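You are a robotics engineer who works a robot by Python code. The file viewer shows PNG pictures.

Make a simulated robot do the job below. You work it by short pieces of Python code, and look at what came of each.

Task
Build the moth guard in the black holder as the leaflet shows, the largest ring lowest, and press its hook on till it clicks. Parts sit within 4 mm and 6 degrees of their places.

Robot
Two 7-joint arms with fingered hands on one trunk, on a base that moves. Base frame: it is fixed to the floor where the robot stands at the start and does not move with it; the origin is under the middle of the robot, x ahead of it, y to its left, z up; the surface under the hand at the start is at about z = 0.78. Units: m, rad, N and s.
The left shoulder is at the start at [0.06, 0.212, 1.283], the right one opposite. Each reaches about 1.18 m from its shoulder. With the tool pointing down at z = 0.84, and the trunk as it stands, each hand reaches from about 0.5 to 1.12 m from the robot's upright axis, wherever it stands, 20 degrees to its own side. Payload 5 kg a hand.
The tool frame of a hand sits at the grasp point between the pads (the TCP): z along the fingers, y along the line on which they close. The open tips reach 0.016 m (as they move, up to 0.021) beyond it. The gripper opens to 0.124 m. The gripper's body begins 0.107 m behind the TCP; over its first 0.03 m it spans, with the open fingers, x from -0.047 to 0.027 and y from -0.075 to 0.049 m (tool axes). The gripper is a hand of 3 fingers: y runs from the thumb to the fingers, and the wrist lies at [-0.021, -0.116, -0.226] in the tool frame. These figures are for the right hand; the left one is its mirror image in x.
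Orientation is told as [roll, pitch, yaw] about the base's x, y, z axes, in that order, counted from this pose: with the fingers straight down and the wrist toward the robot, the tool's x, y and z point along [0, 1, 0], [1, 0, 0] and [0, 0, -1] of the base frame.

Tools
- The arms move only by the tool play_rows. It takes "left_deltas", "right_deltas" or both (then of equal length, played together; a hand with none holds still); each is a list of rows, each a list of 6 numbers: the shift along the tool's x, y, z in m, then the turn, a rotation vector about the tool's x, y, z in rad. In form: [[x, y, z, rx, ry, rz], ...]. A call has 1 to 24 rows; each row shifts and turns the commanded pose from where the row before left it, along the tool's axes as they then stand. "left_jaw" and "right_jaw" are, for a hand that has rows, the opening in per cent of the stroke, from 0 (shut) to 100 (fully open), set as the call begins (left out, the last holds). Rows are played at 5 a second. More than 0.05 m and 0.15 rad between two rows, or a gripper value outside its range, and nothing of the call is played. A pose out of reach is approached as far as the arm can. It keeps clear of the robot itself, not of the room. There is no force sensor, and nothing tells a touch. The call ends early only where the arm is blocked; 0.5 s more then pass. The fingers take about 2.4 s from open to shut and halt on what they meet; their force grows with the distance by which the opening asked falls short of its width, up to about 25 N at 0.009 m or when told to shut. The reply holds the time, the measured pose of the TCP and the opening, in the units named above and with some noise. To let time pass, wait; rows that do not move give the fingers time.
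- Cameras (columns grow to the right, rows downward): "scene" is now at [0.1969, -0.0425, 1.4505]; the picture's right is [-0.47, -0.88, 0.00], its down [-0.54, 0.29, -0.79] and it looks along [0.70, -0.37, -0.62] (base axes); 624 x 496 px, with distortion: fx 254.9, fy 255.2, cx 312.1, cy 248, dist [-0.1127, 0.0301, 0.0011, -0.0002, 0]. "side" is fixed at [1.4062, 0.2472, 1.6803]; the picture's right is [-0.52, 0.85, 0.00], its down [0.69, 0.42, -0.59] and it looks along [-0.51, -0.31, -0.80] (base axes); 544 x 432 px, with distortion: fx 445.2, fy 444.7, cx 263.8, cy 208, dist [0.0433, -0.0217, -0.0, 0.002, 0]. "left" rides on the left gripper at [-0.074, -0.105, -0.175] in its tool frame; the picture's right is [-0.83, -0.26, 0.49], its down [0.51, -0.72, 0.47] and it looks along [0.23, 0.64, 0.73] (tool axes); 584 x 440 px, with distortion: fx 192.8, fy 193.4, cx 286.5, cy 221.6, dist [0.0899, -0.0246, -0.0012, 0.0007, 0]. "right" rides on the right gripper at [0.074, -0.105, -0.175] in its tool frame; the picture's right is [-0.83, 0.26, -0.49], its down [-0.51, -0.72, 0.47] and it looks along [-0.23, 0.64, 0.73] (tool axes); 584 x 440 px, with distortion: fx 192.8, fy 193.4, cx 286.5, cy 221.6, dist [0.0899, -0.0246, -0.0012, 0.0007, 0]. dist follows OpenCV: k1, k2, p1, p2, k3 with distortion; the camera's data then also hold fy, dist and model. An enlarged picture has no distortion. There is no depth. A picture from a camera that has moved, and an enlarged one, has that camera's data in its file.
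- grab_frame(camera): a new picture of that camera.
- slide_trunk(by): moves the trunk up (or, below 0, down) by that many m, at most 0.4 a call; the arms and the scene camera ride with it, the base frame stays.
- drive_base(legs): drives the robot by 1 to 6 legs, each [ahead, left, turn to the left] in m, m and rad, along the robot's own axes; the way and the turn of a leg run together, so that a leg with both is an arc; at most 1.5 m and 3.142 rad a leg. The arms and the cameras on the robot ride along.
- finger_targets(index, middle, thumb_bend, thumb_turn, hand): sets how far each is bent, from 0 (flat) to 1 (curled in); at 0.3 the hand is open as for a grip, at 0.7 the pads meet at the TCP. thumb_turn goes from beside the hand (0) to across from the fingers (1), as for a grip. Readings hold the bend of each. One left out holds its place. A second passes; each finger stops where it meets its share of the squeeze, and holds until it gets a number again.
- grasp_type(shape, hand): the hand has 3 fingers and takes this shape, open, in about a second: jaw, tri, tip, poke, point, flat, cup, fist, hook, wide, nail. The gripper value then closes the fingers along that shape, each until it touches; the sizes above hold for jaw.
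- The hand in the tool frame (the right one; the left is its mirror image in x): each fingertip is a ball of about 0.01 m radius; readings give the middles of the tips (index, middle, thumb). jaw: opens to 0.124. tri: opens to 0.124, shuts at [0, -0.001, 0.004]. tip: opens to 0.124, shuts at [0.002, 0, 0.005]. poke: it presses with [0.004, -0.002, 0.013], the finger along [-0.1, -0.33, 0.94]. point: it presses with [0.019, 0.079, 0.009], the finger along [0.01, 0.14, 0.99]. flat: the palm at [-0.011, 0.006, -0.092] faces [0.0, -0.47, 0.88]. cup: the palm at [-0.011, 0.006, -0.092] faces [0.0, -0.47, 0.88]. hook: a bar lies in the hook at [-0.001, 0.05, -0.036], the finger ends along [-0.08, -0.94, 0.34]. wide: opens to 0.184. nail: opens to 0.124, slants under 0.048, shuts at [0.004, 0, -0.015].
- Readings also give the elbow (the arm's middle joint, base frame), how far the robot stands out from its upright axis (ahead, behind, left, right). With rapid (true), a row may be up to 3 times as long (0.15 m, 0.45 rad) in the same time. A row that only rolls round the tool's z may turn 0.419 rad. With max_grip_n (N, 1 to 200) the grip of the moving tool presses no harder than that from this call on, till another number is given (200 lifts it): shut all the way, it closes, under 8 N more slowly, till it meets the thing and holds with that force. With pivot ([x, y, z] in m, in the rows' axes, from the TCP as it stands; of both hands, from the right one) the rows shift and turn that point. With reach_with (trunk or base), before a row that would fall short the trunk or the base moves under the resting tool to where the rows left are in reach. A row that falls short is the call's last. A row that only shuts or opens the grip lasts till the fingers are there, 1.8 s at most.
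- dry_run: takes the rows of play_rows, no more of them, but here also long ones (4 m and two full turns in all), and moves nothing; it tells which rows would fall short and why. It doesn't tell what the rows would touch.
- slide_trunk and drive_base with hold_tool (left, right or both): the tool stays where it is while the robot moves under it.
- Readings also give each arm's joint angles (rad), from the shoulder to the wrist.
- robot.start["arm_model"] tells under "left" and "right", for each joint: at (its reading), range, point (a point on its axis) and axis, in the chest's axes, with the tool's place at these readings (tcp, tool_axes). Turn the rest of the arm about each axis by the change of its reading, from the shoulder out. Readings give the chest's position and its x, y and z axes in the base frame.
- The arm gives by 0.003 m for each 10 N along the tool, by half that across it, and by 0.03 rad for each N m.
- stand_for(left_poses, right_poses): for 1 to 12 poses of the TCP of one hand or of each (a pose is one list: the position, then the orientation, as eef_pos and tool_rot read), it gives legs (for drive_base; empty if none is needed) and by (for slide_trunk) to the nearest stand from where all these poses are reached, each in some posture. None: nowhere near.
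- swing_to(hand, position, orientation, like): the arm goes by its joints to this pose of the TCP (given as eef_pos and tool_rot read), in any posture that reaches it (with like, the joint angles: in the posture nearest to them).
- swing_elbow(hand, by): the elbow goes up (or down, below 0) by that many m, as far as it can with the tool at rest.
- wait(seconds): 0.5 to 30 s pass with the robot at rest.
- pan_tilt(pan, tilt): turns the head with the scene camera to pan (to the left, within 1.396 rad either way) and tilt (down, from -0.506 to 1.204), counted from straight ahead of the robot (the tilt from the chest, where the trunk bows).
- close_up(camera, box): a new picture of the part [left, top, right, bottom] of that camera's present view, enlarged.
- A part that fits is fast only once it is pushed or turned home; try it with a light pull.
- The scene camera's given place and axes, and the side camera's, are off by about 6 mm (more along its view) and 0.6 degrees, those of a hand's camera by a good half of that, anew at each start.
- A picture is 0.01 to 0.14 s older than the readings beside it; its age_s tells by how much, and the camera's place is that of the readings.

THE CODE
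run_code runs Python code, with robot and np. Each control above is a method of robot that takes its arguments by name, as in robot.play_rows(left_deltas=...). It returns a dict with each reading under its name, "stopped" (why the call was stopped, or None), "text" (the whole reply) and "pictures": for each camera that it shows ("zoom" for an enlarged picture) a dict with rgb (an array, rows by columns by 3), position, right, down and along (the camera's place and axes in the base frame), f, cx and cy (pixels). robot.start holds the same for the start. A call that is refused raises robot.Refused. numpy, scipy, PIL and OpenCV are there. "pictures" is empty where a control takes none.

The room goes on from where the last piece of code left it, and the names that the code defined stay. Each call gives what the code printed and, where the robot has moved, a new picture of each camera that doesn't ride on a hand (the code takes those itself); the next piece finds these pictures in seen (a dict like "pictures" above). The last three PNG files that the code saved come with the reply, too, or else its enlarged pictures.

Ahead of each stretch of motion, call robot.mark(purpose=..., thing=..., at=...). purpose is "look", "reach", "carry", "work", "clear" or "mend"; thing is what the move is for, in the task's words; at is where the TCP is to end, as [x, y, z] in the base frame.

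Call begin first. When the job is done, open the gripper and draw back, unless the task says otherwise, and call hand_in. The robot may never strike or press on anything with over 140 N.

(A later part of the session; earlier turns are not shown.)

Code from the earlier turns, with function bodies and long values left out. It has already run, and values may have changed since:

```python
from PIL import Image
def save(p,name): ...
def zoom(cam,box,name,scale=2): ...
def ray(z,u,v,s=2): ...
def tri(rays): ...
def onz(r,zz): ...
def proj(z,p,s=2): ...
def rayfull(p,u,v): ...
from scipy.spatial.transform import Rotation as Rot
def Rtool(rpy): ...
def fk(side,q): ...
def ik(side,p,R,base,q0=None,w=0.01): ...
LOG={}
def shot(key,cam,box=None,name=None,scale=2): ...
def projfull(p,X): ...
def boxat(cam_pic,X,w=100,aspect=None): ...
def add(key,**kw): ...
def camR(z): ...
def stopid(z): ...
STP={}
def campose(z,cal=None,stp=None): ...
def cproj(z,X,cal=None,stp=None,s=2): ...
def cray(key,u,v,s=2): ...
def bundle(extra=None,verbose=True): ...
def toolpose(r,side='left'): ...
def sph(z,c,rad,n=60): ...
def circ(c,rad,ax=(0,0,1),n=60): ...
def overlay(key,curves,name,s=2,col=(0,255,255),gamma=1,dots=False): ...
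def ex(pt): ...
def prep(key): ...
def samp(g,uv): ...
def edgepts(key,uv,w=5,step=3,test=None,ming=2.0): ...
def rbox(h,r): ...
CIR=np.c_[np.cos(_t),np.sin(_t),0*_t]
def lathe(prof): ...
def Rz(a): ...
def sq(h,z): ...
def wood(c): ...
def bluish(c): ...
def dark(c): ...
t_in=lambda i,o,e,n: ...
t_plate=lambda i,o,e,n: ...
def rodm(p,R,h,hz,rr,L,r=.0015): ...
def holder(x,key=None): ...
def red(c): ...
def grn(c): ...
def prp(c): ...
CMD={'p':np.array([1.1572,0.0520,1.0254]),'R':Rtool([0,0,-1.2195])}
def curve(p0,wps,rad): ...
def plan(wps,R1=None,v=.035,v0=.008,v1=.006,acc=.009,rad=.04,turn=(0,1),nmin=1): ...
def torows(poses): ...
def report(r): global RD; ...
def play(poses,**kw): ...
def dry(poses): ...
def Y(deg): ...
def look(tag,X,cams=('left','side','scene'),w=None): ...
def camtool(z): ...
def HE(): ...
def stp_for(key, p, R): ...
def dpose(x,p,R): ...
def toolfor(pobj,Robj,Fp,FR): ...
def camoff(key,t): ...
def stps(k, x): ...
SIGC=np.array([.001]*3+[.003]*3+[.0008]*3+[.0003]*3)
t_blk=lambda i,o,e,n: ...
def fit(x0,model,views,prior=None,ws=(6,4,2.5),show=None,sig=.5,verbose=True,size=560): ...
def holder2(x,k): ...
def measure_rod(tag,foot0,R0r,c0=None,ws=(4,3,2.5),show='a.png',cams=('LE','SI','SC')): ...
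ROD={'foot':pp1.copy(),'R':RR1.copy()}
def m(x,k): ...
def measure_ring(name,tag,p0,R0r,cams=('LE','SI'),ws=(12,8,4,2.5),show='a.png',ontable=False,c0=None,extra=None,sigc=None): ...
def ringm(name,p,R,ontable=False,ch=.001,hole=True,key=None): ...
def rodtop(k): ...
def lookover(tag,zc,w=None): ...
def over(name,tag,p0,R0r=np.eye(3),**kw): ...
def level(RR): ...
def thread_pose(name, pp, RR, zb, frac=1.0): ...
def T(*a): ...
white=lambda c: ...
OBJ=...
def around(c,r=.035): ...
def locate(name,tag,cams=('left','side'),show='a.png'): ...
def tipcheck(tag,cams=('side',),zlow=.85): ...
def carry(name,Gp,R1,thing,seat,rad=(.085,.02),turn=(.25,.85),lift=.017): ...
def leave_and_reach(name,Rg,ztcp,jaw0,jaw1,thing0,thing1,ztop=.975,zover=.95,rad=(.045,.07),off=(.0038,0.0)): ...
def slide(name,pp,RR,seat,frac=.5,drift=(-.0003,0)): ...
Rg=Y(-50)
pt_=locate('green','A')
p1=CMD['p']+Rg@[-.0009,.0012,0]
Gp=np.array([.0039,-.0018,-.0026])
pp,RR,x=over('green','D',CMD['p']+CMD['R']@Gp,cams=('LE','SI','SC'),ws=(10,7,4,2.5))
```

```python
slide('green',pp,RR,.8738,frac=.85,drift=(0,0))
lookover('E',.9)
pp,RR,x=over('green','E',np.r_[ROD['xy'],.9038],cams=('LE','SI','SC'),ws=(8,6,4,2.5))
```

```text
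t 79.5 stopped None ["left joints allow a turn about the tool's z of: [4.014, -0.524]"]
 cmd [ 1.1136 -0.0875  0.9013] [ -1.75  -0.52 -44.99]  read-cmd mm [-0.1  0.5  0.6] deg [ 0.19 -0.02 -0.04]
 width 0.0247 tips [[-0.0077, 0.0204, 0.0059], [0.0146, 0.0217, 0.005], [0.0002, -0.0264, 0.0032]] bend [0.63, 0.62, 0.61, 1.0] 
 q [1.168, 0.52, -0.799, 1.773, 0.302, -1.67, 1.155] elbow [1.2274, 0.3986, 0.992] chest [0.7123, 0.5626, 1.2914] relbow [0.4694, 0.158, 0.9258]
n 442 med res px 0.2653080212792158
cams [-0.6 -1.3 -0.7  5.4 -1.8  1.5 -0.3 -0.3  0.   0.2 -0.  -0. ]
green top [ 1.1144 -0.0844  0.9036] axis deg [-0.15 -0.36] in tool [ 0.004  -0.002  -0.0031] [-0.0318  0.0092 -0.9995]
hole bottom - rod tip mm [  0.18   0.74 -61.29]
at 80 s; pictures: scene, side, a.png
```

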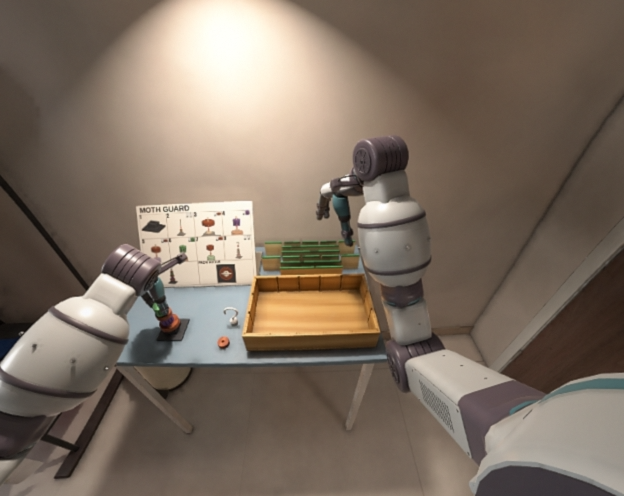

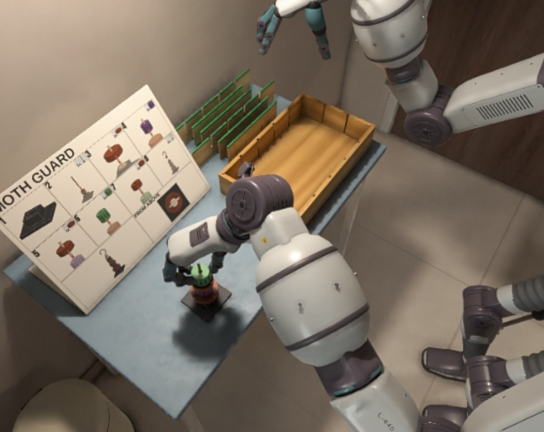

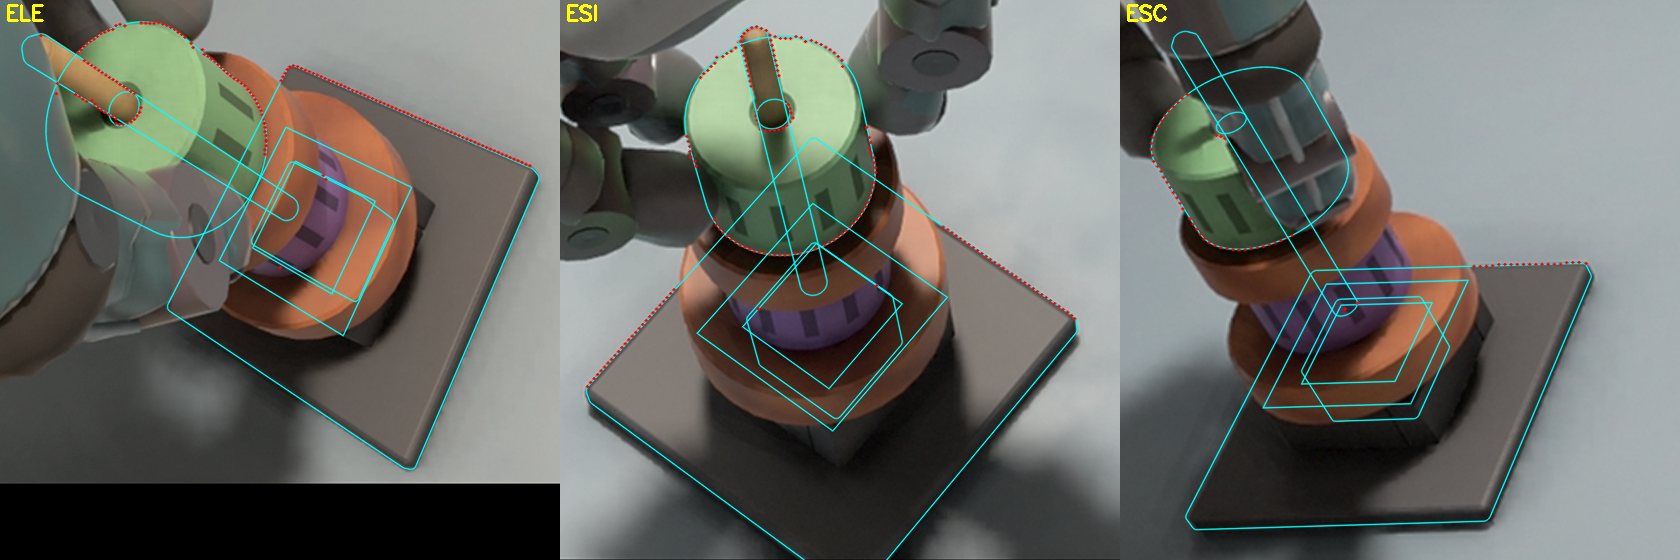

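```python
Rg=Y(-56)
leave_and_reach('small',Rg,.7988,42,40,'green capsule','smallest ring',ztop=.972,zover=.955,rad=(.035,.075))
pt_=locate('small','F')
Image.fromarray(LOG['FLEf']['rgb']).resize((1168,880),Image.LANCZOS).save('c.png')
print(tipcheck('G',cams=('side',)))
```

```text
t 81.5 stopped None ["left joints allow a turn about the tool's z of: [4.014, -0.524]"]
 cmd [ 1.1136 -0.0875  0.9013] [ -1.75  -0.52 -44.99]  read-cmd mm [-0.1  0.5  1. ] deg [ 0.19 -0.02 -0.04]
 width 0.0505 tips [[-0.009, 0.0363, 0.005], [0.0154, 0.0349, 0.0047], [0.0002, -0.0371, 0.0034]] bend [0.53, 0.53, 0.54, 1.0] 
 q [1.168, 0.52, -0.799, 1.773, 0.302, -1.67, 1.155] elbow [1.2274, 0.3986, 0.992] chest [0.7123, 0.5626, 1.2914] relbow [0.4694, 0.158, 0.9258]
15 rows; every row is in reach
left fingertips at the last pose, as now bent (base frame): [[0.954, -0.06, 0.794], [0.975, -0.045, 0.794], [0.921, 0.005, 0.795]]
t 84.8 stopped None ["left joints allow a turn about the tool's z of: [4.363, -0.524]"]
 cmd [ 0.9424 -0.0253  0.7988] [  0.   0. -56.]  read-cmd mm [-0.5 -0.9  0.1] deg [-0.03  0.05 -0.04]
 width 0.0491 tips [[-0.0095, 0.0339, 0.0049], [0.0156, 0.0345, 0.005], [-0.0004, -0.0358, 0.0039]] bend [0.54, 0.54, 0.55, 1.0] 
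 q [1.045, 0.428, -1.023, 1.894, 0.154, -1.655, 1.244] elbow [1.1741, 0.4146, 0.9348] chest [0.7128, 0.5635, 1.2909] relbow [0.4688, 0.1576, 0.9239]
n 129 med res px 0.19970194110114647
[-1.3 -2.1  0.2 -0.4  0.3 -0.   0.   0.   0.  -0.1 -0.2  0.1]
small in tool [ 0.006  -0.001   0.0037]
n 85 med res px 0.08651894231451962
tip shift mm [-0.34 -0.06] [-0.   0.   0.   0.  -0.  -0.  -0.   0.   0.   0.1  0.1 -0.1]
[-0.0003 -0.0001]
at 85 s; pictures: scene, side, a.png, c.png, b.png
```

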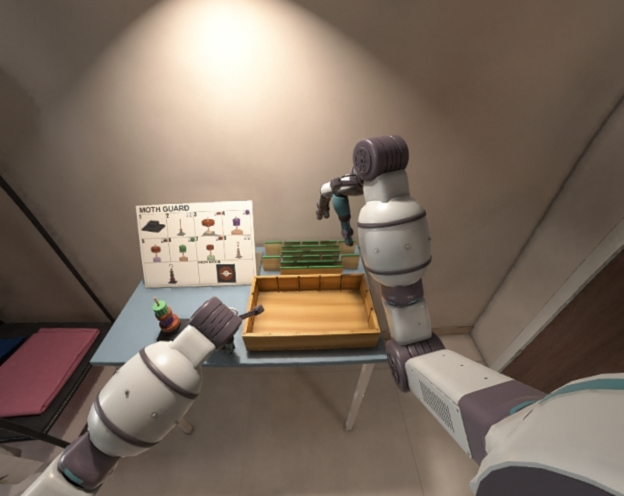

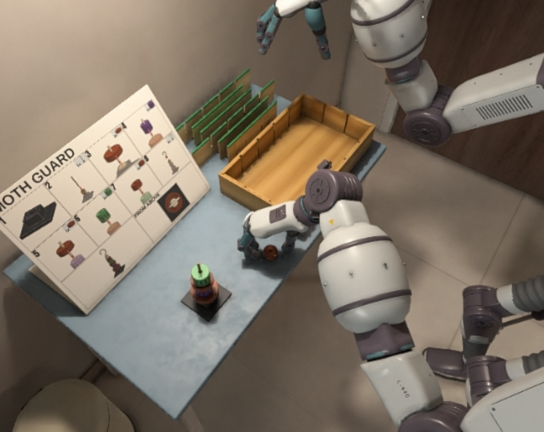

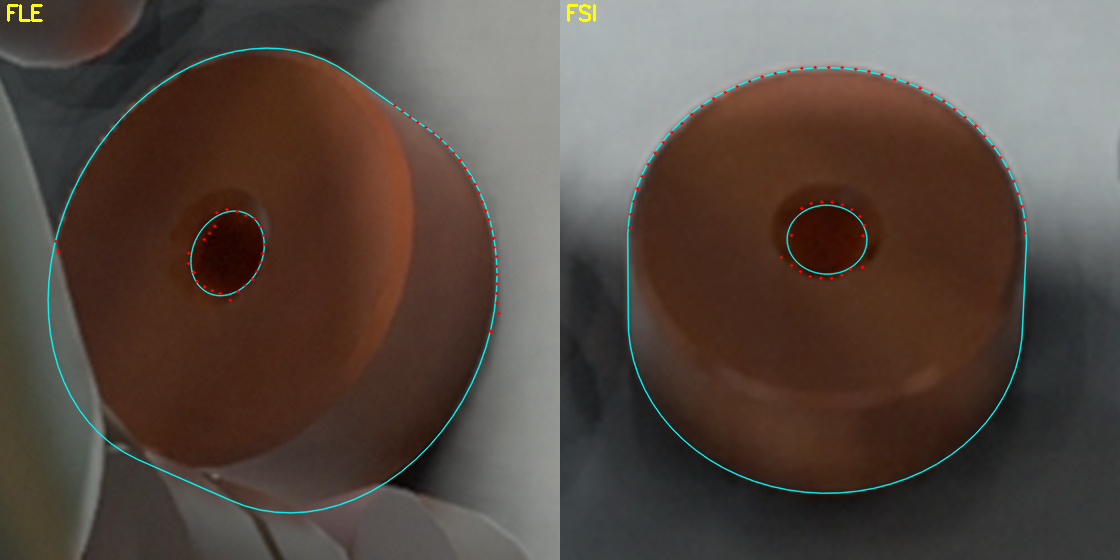

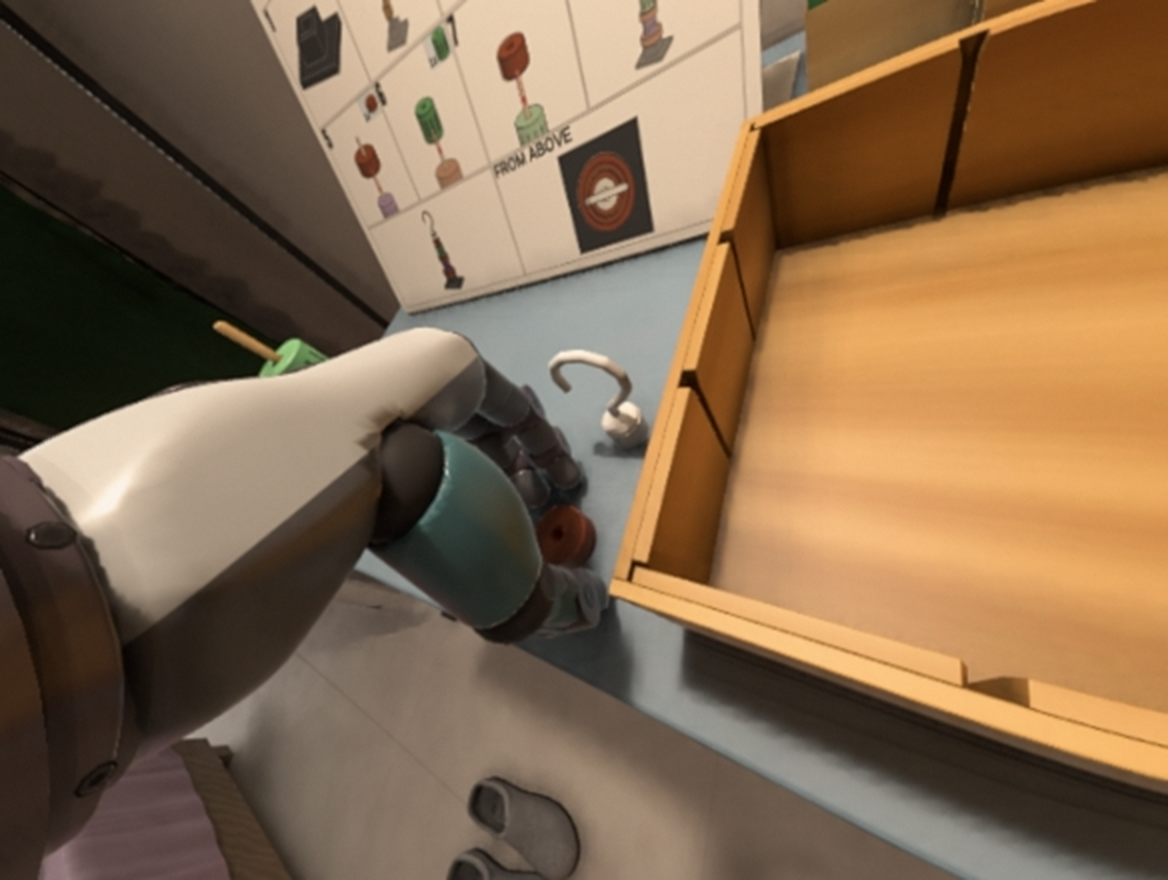

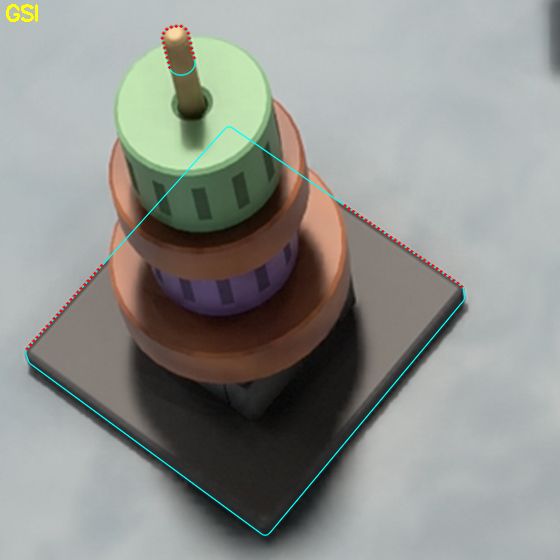

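```python
CMD['p']=pt_.copy(); POSEF=(CMD['p'].copy(),CMD['R'].copy())
shot('Fh','left',[255,160,352,233],'b.png')
STP.update(stp_for('Fh',*POSEF))
p1=np.r_[CMD['p'][:2],.7962]+Rg@[.002,-.0002,0]
play([(p1,Rg)]*8,left_jaw=0,max_grip_n=7.5)
look('H',around(OBJ['small']),cams=('left','side'))
pp,RR,x=measure_ring('small','H',OBJ['small'],np.eye(3),sigc=SIGC*.4)
```

```text
t 86.7 stopped None ["left joints allow a turn about the tool's z of: [4.363, -0.524]"]
 cmd [ 0.9427 -0.0261  0.7962] [  0.   0. -56.]  read-cmd mm [0.2 0.9 1.3] deg [-0.03  0.05 -0.04]
 width 0.0252 tips [[-0.0089, 0.0185, 0.0035], [0.0163, 0.0229, 0.0044], [-0.0008, -0.0226, 0.0029]] bend [0.64, 0.61, 0.62, 1.0] 
 q [1.04, 0.431, -1.023, 1.895, 0.152, -1.649, 1.244] elbow [1.1762, 0.415, 0.9343] chest [0.7127, 0.5636, 1.2909] relbow [0.4688, 0.1576, 0.9239]
n 190 med res px 0.3334534555572475
cams [ 0.   0.1 -0.1  0.   0.   0.  -0.   0.   0.  -0.  -0.   0. ]
small top [ 0.9471 -0.0246  0.7953] axis deg [ 1.59 -0.43] in tool [0.0045 0.0012 0.0009] [ 0.0189  0.0217 -0.9996]
at 87 s; pictures: scene, side, b.png, a.png
```

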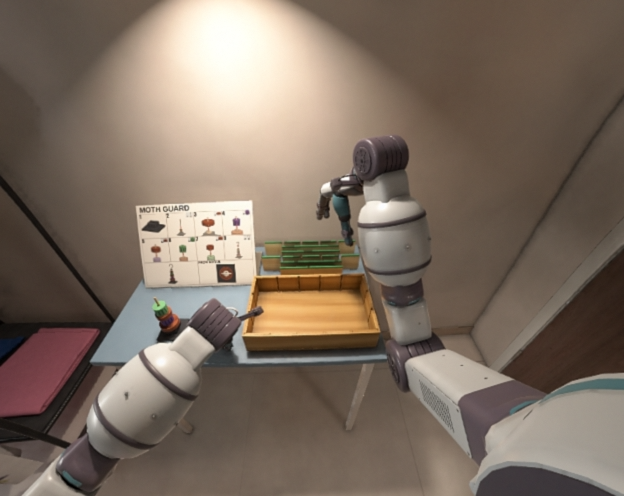

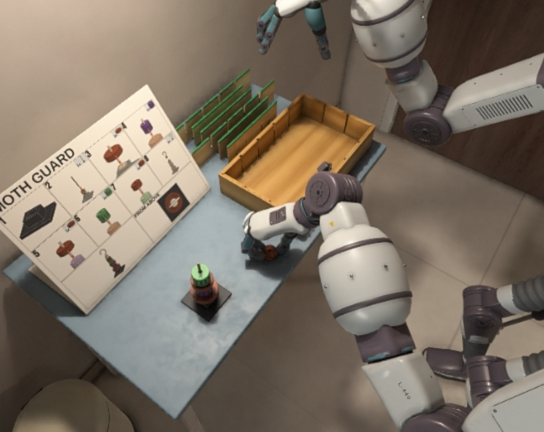

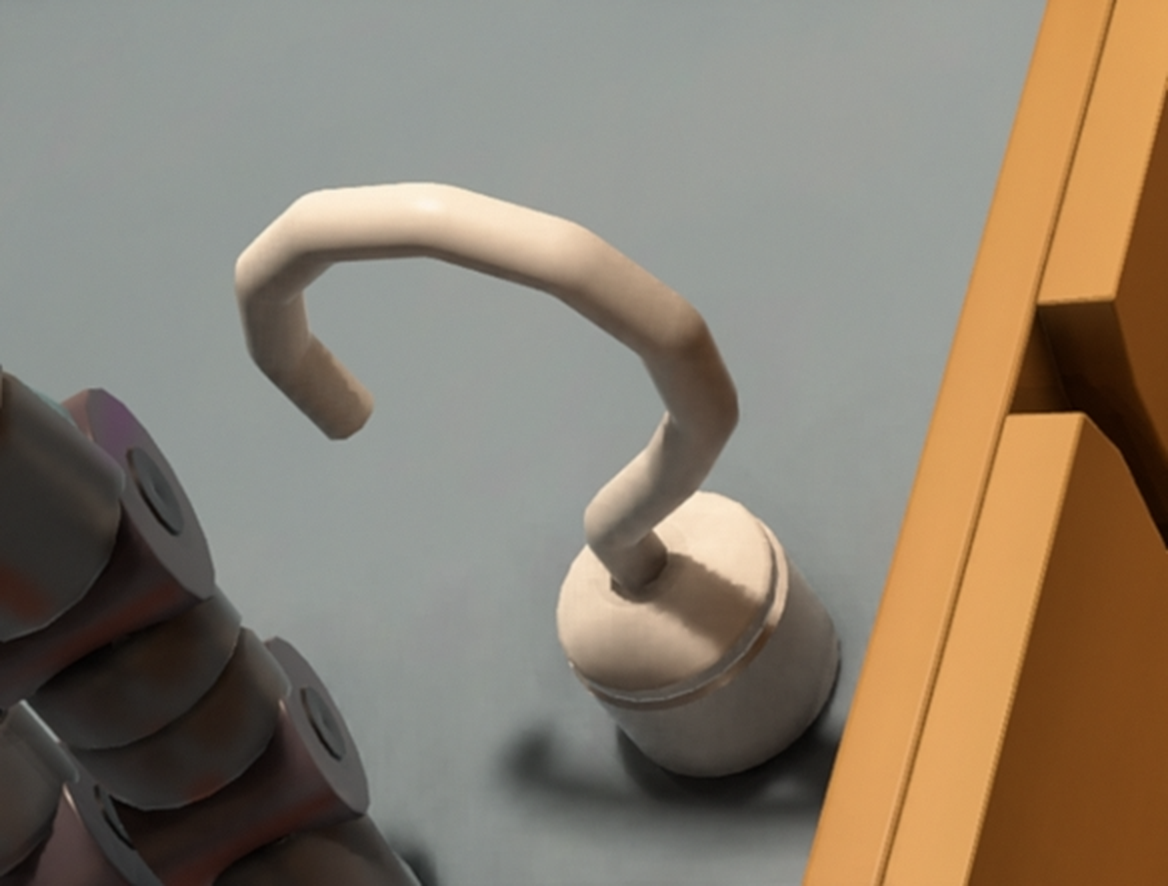

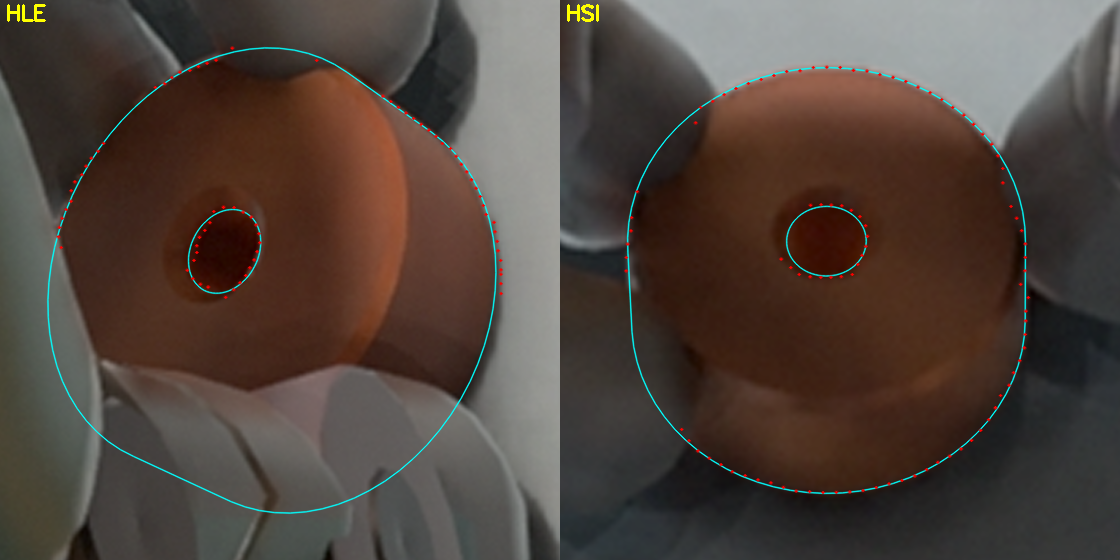

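```python
robot.mark(purpose='carry',thing='smallest ring onto the rod',at=[1.111,-.088,.92])
play(plan([CMD['p']+[0,0,.012]],v=.005,v0=.003,v1=.005,acc=.002))
look('I',around(OBJ['small']+[0,0,.012]),cams=('left','side'))
pp,RR,x=measure_ring('small','I',pp+[0,0,.012],np.eye(3),sigc=SIGC*.6)
```

```text
t 87.7 stopped None ["left joints allow a turn about the tool's z of: [4.363, -0.524]"]
 cmd [ 0.9427 -0.0261  0.8082] [  0.   0. -56.]  read-cmd mm [0.6 1.3 1. ] deg [-0.03  0.05 -0.04]
 width 0.0255 tips [[-0.008, 0.0194, 0.0041], [0.0163, 0.0229, 0.0044], [-0.0008, -0.0226, 0.0029]] bend [0.65, 0.61, 0.62, 1.0] 
 q [1.047, 0.429, -1.012, 1.909, 0.161, -1.67, 1.239] elbow [1.1773, 0.4132, 0.9363] chest [0.7127, 0.5636, 1.2909] relbow [0.4688, 0.1576, 0.9239]
n 185 med res px 0.24658495058284657
cams [-0.1  0.3 -0.1 -0.1 -0.   0.   0.   0.  -0.   0.  -0.   0. ]
small top [ 0.9474 -0.0246  0.8069] axis deg [2.86 0.53] in tool [0.0047 0.0016 0.0012] [ 0.0465  0.0203 -0.9987]
at 88 s; pictures: scene, side, a.png
```

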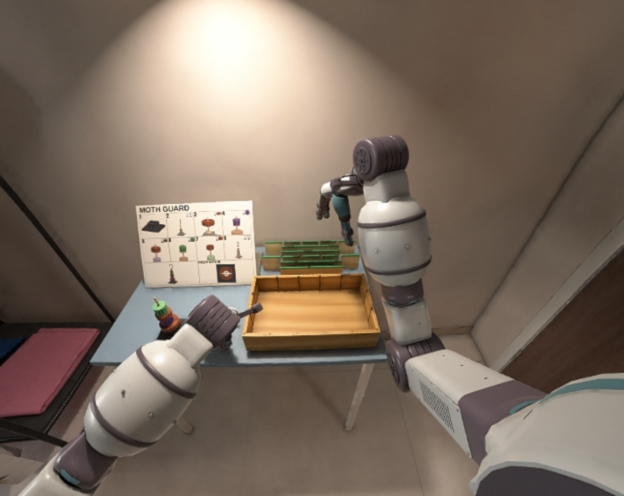

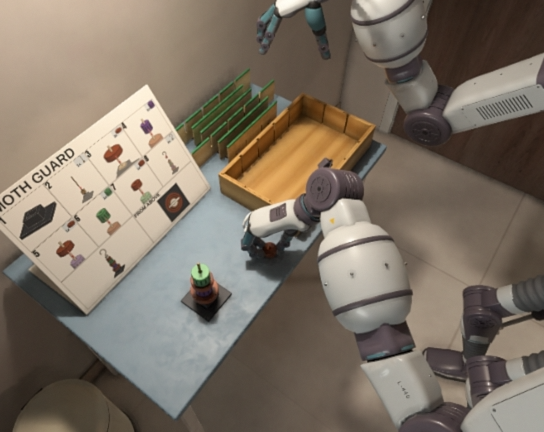

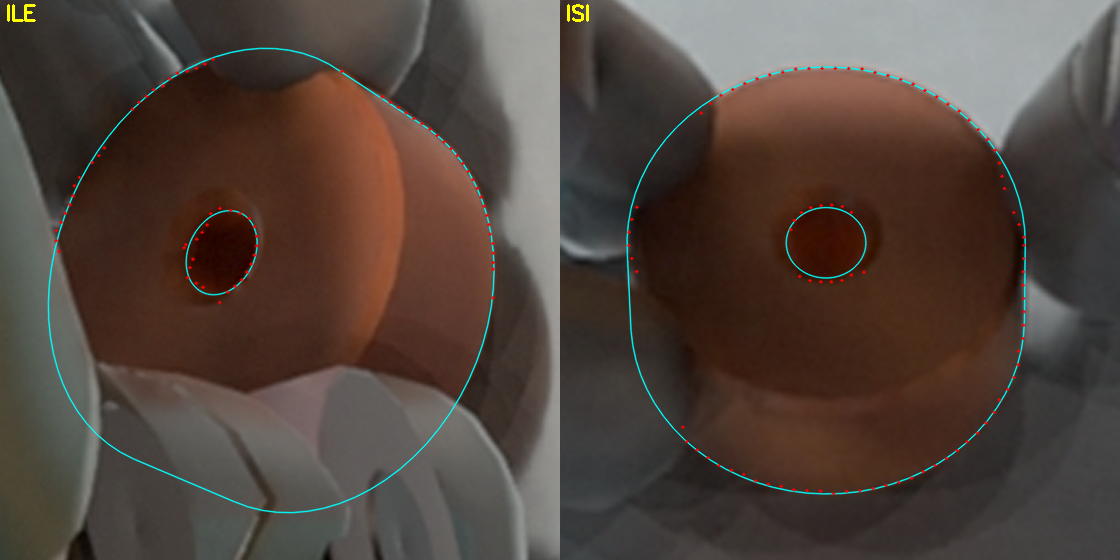

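```python
Gp=np.array([.0047,.0016,.0012]); ax=np.array([.0465,.0203,-.9987])
Ry=Y(-45); R1=Rot.from_rotvec(np.cross(Ry@ax,[0,0,1.])).as_matrix()@Ry
carry('small',Gp,R1,'smallest ring onto the rod',.903,rad=(.08,.02),lift=.016)
lookover('J',.955)
pp,RR,x=over('small','J',CMD['p']+CMD['R']@Gp,cams=('LE','SI','SC'),ws=(10,7,4,2.5))
```

```text
15 rows; every row is in reach
left fingertips at the last pose, as now bent (base frame): [[1.118, -0.104, 0.953], [1.138, -0.09, 0.953], [1.094, -0.069, 0.953]]
t 91.3 stopped None ["left joints allow a turn about the tool's z of: [4.189, -0.349]"]
 cmd [ 1.1098 -0.0872  0.9566] [  2.66  -1.16 -45.03]  read-cmd mm [1.7 3.4 0.7] deg [0.32 0.03 0.05]
 width 0.0248 tips [[-0.008, 0.0194, 0.0041], [0.0171, 0.0217, 0.0054], [0.0005, -0.0231, 0.0031]] bend [0.64, 0.62, 0.62, 1.0] 
 q [1.26, 0.503, -0.817, 1.794, 0.318, -1.81, 1.112] elbow [1.2312, 0.3708, 1.0202] chest [0.7128, 0.5637, 1.2912] relbow [0.4679, 0.1603, 0.9228]
n 416 med res px 0.20857945632450914
cams [ 1.6  1.2 -0.4  1.  -1.7  5.5 -0.1 -0.4  0.3  0.1  0.3 -0.1]
small top [ 1.1148 -0.0837  0.9569] axis deg [-1.67 -3.04] in tool [ 0.004   0.0008 -0.0004] [-0.0098  0.0373 -0.9993]
hole bottom - rod tip mm [0.93 2.14 6.26]
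at 91 s; pictures: scene, side, a.png
```

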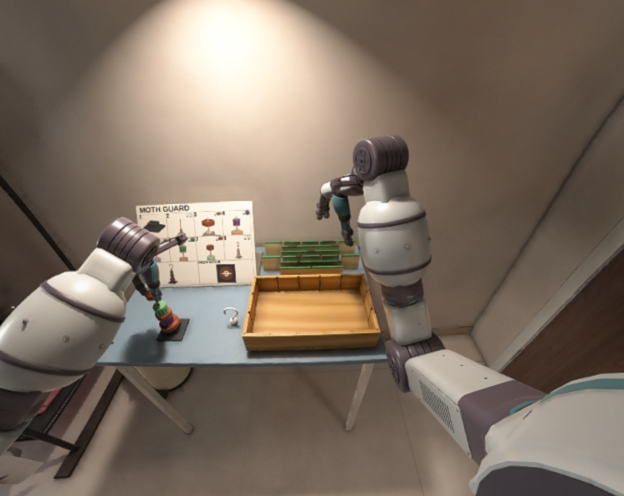

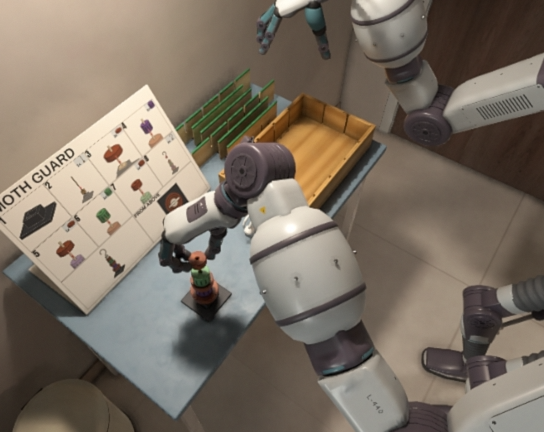

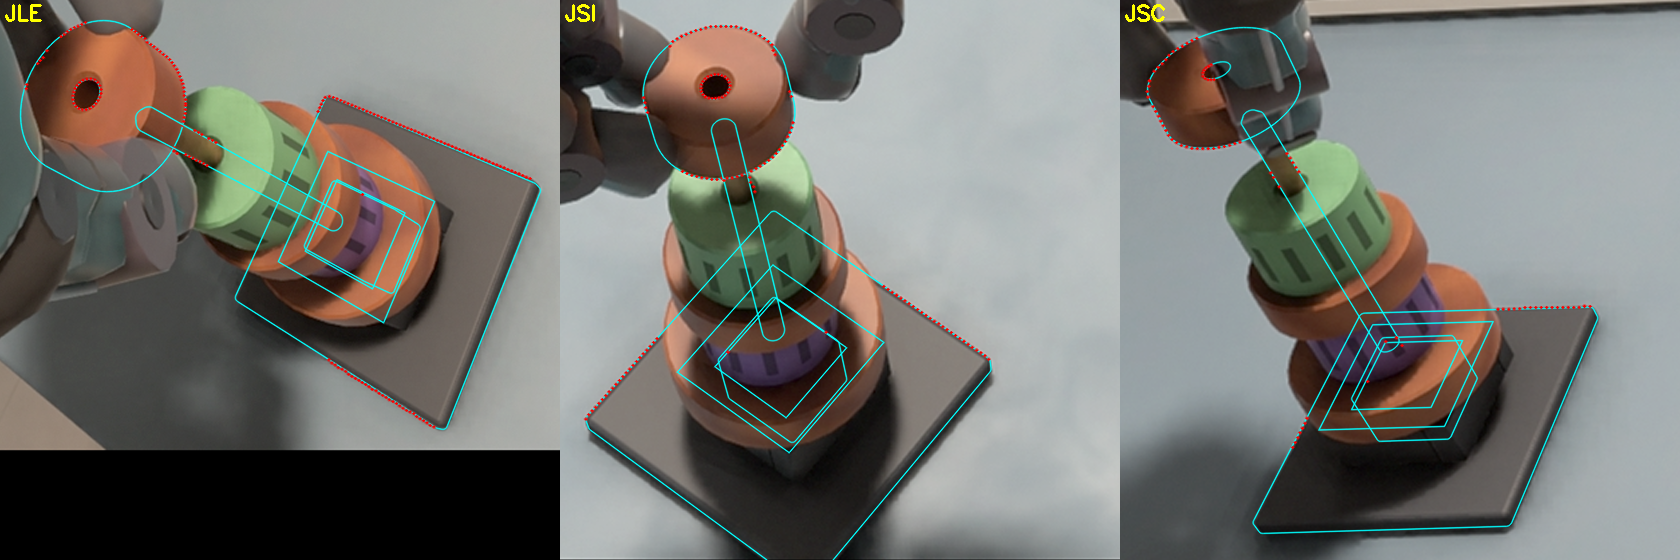

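```python
ROD['xy']=np.array([1.1141,-.0850])
p1,R1=thread_pose('small',pp,RR,ROD['top']+.002,.95)
play(plan([p1],R1,v=.002,v0=.002,v1=.002,nmin=3))
lookover('K',.952)
pp,RR,x=over('small','K',np.r_[ROD['xy'],ROD['top']+.0178],cams=('LE','SI','SC'),ws=(10,7,4,2.5))
```

```text
t 92.4 stopped None ["left joints allow a turn about the tool's z of: [4.189, -0.349]"]
 cmd [ 1.1091 -0.0886  0.9527] [ -0.5   -2.08 -44.94]  read-cmd mm [0.5 1.5 0.2] deg [0.24 0.03 0.37]
 width 0.0233 tips [[-0.008, 0.0194, 0.0041], [0.0171, 0.0217, 0.0054], [-0.0001, -0.0241, 0.0042]] bend [0.65, 0.62, 0.63, 1.0] 
 q [1.229, 0.513, -0.798, 1.815, 0.307, -1.768, 1.143] elbow [1.231, 0.3781, 1.0097] chest [0.7127, 0.5636, 1.2912] relbow [0.469, 0.1614, 0.9227]
n 372 med res px 0.18985881499440893
cams [ 0.5  1.6  0.3  4.  -0.9  0.9  0.  -0.3  0.4  0.1  0.2 -0.1]
small top [ 1.1131 -0.0841  0.9528] axis deg [-1.53  0.66] in tool [0.0045 0.0004 0.0002] [-0.0159  0.0072 -0.9998]
hole bottom - rod tip mm [-0.6   0.75  2.06]
at 92 s; pictures: scene, side, a.png
```

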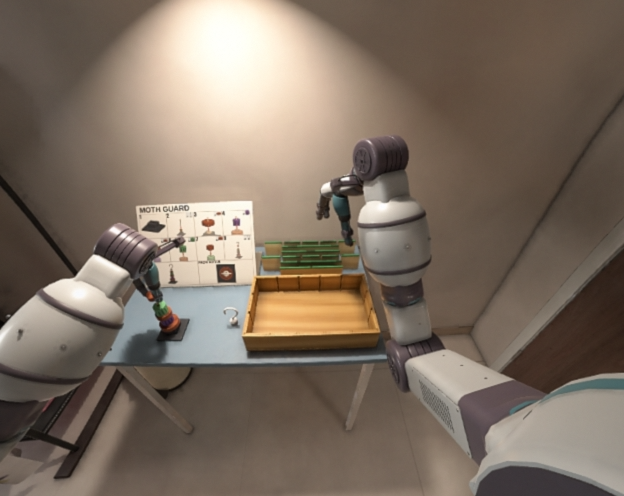

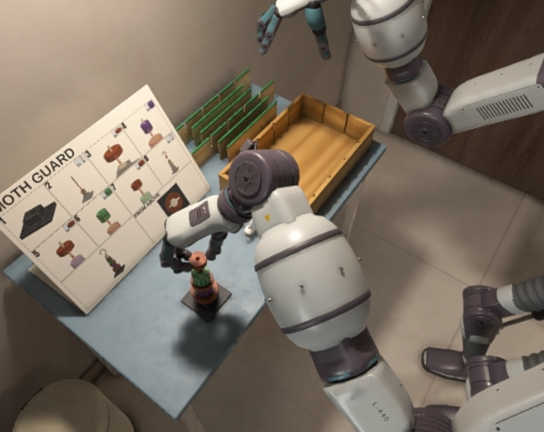

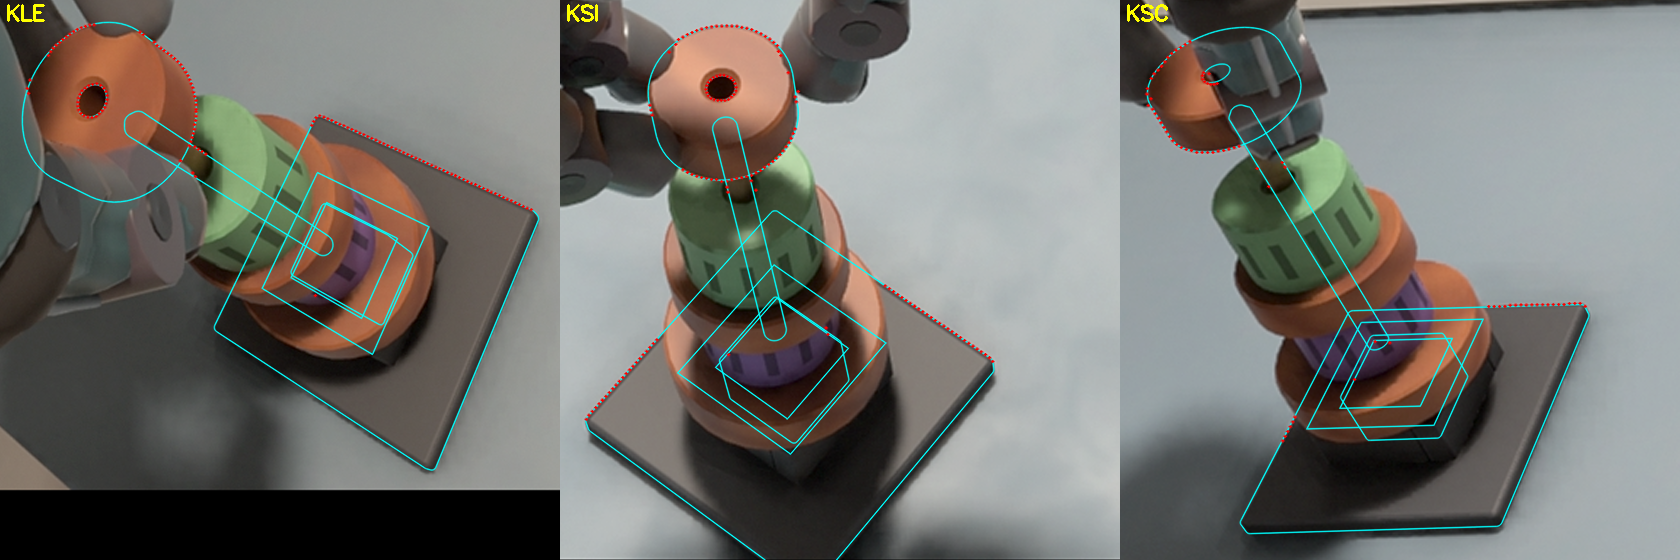

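```python
p1,R1=thread_pose('small',pp,RR,ROD['top'],.6); D=.9036-ROD['top']
play([(p1+[0,0,d],R1) for d in(.0012,-.0005,-.003,-.007,-.013,-.02,-.026,-.0295,D)])
lookover('M',.92)
pp,RR,x=over('small','M',np.r_[ROD['xy'],.9194],cams=('LE','SI','SC'),ws=(8,6,4,2.5))
```

```text
t 94.4 stopped None ["left joints allow a turn about the tool's z of: [4.189, -0.524]"]
 cmd [ 1.11   -0.0894  0.9194] [ -0.87  -1.15 -44.93]  read-cmd mm [-0.6  3.1  0.3] deg [0.01 0.   0.29]
 width 0.025 tips [[-0.0085, 0.0197, 0.0049], [0.0147, 0.0232, 0.0051], [-0.0002, -0.024, 0.0031]] bend [0.64, 0.62, 0.62, 1.0] 
 q [1.187, 0.511, -0.798, 1.791, 0.291, -1.714, 1.152] elbow [1.2295, 0.3903, 0.9967] chest [0.7126, 0.5638, 1.2913] relbow [0.469, 0.1614, 0.9227]
n 346 med res px 0.16063485582344583
cams [ 0.3  1.4 -0.   2.  -0.6 -0.6 -0.1 -0.2  0.1  0.1  0.2 -0.1]
small top [ 1.1137 -0.085   0.9193] axis deg [1.04 2.76] in tool [0.0045 0.0002 0.    ] [ 0.0337 -0.0021 -0.9994]
hole bottom - rod tip mm [ -0.72  -0.79 -31.37]
at 94 s; pictures: scene, side, a.png
```

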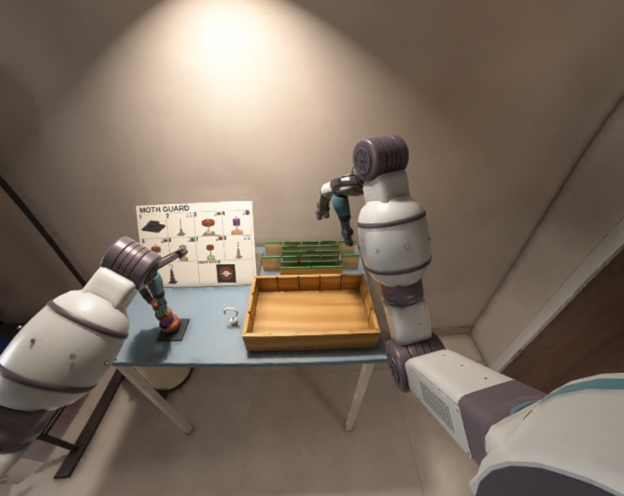

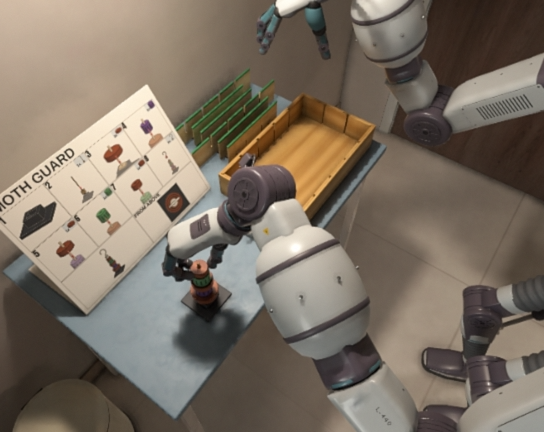

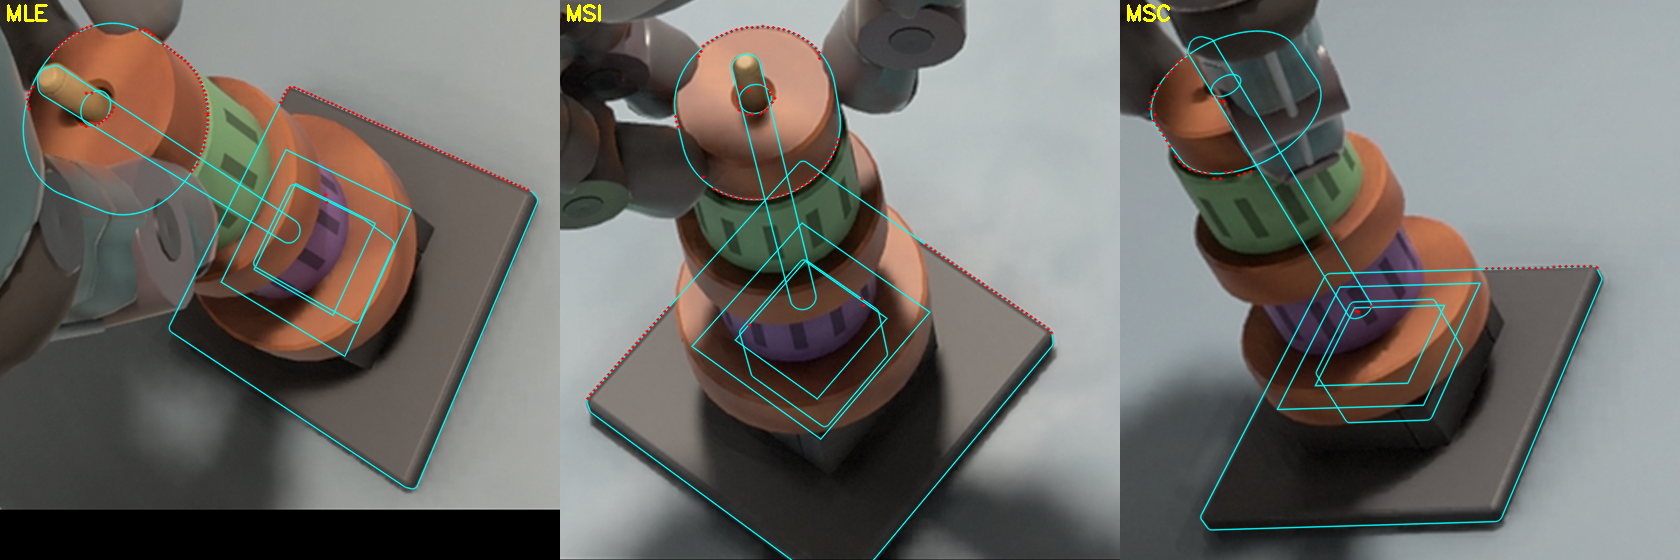

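```python
hp0=np.array([.9230,-.0948,.7795]); hy=np.radians(-5.8)
nrm=Rz(hy)@[0,1,0]
V=[]
for uv in[(638,570),(615,520),(688,448),(705,400),(680,335),(570,260),(432,220),(315,228),(268,280),(280,355),(352,418)]:
    o,d=cray('Fh',*uv); q=o+d*((hp0-o)@nrm)/(d@nrm); V.append((Rz(hy).T@(q-hp0))[[0,2]])
V=np.array(V); print((V*1000).round(1))
def seg(a,b,r):
    d=b-a; d/=np.linalg.norm(d); u=np.array([0,1.,0]); v=np.cross(d,u); c=r*(np.outer(CIR[::3,0],u)+np.outer(CIR[::3,1],v))
    return np.r_[a+c,b+c]
def whitish(c): return (c[:,0]>c[:,2]+3)&(c[:,0]<1.5*c[:,2]+10)&(c.mean(1)>60)
def hookm(p,R,k,V,cap,rw,captest=None,wiretest=None):
    r,h,r2,h2=cap
    m={'cap':(lathe([(r-.0005,0),(r,.0005),(r,h),(r2,h2)])@R.T+p,captest or (lambda i,o,e,n:(np.abs(i.mean(1)-o.mean(1))>15)))}
    V3=np.c_[V[:,0],0*V[:,0],V[:,1]]; uv=cproj(LOG[k],V3@R.T+p,s=1)
    for j in range(1,len(V)-1):
        t=uv[j+1]-uv[j]; L=np.linalg.norm(t); t/=L
        if L<6: continue
        m['w%d'%j]=(seg(V3[j],V3[j+1],rw)@R.T+p,(lambda t:lambda i,o,e,n:(np.abs(n@t)<.2)&(wiretest(i,o) if wiretest else (whitish(i)&~whitish(o))))(t))
    return m
def m(x,k): return hookm(np.r_[x[:2],.7795],Rz(x[2]),k,x[8:].reshape(-1,2),x[3:7],x[7],captest=lambda i,o,e,n:(i.mean(1)-o.mean(1)>12)&(o.mean(1)>90))
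x0=np.r_[hp0[:2],hy,.0115,.0175,.007,.0225,.0027,V.ravel()]
xh=fit(x0,m,['Fh','L1c','S1b','z4','L0b'],prior=lambda x:(x-x0)/np.r_[.002,.002,.1,.002,.002,.002,.002,.001,[.0015]*V.size],ws=(7,5,3),show='a.png')
print(xh[:8],np.degrees(xh[2])); print((xh[8:].reshape(-1,2)*1000).round(1))
```

```text
[[ -0.   22.5]
 [ -1.9  31.6]
 [-15.1  43.7]
 [-20.   50.8]
 [-21.7  59.8]
 [-16.6  69.8]
 [ -6.8  75.6]
 [  4.8  75.6]
 [ 14.1  69.3]
 [ 20.1  58.6]
 [ 18.3  48.6]]
n 684 med res px 0.3377971311801957
[ 0.9227 -0.0955 -0.0798  0.0113  0.018   0.0065  0.022   0.0028] -4.574595883139449
[[ -0.   22.5]
 [ -2.4  31.5]
 [-14.3  42.9]
 [-18.4  48.5]
 [-19.7  59.1]
 [-15.2  68.5]
 [ -6.2  74.9]
 [  5.4  75.1]
 [ 14.7  69.2]
 [ 20.   59.4]
 [ 18.5  48.9]]
at 94 s; pictures: a.png
```

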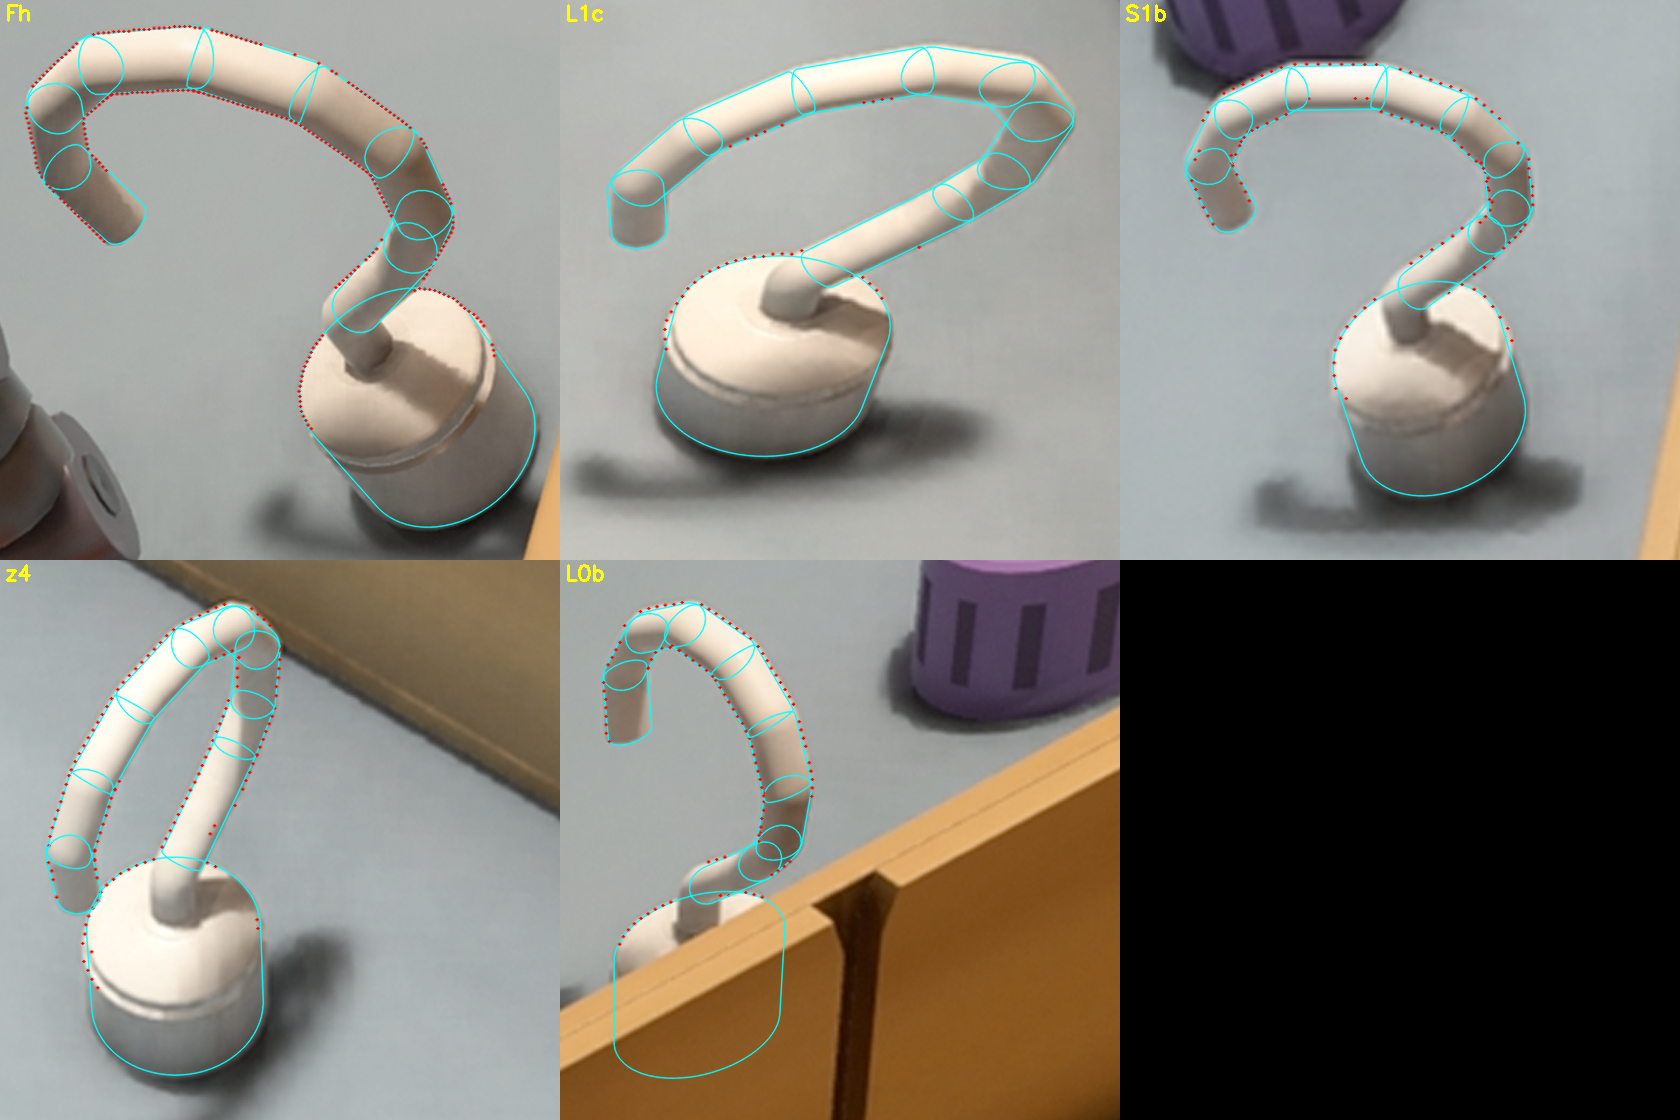

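```python
HV=xh[8:].reshape(-1,2).copy(); HCAP=xh[3:7].copy(); HRW=xh[7]; HP=np.r_[xh[:2],.7795]; HR=Rz(xh[2])
OBJ['hook']=HP+[0,0,.018]
CMD['p']=CMD['p']+[.0003,.0012,0]
Rg=Y(-80)
leave_and_reach('hook',Rg,.7990,40,36,'smallest ring','hook',ztop=.972,zover=.965,rad=(.03,.07))
look('N',[HP+[.03,.03,0],HP-[.03,.03,0],HP+[0,0,.08],HP+[-.03,.03,0]],cams=('left','side','scene'))
for k,n in(('NLE','a.png'),('NSI','b.png'),('NSC','c.png')): overlay(k,[np.c_[HV[:,0],0*HV[:,0],HV[:,1]]@HR.T+HP,circ(HP,.0113),circ(HP+[0,0,.018],.0113)],n,gamma=.7)
```

```text
t 96.3 stopped None ["left joints allow a turn about the tool's z of: [4.189, -0.524]"]
 cmd [ 1.1103 -0.0882  0.9194] [ -0.87  -1.15 -44.93]  read-cmd mm [ 1.3  1.8 -0.3] deg [0.09 0.08 0.29]
 width 0.0474 tips [[-0.0081, 0.0348, 0.0054], [0.0154, 0.0344, 0.005], [-0.0001, -0.0351, 0.0048]] bend [0.54, 0.54, 0.56, 1.0] 
 q [1.187, 0.511, -0.798, 1.791, 0.291, -1.714, 1.152] elbow [1.2293, 0.3893, 0.9972] chest [0.7127, 0.5637, 1.2912] relbow [0.4663, 0.1582, 0.923]
15 rows; every row is in reach
left fingertips at the last pose, as now bent (base frame): [[0.918, -0.131, 0.794], [0.941, -0.126, 0.794], [0.913, -0.061, 0.795]]
t 99.6 stopped None ["left joints allow a turn about the tool's z of: [3.665, -1.047]"]
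 cmd [ 0.919  -0.0961  0.799 ] [  0.   0. -80.]  read-cmd mm [1.2 0.2 0.4] deg [0.09 0.13 0.53]
 width 0.0456 tips [[-0.0085, 0.0324, 0.0051], [0.0146, 0.0323, 0.0048], [0.0001, -0.0339, 0.0042]] bend [0.56, 0.55, 0.55, 1.0] 
 q [1.121, 0.393, -1.012, 1.733, 0.333, -1.356, 0.855] elbow [1.1723, 0.3794, 0.9503] chest [0.7127, 0.5637, 1.2913] relbow [0.4663, 0.1582, 0.923]
at 100 s; pictures: scene, side, a.png, b.png, c.png
```

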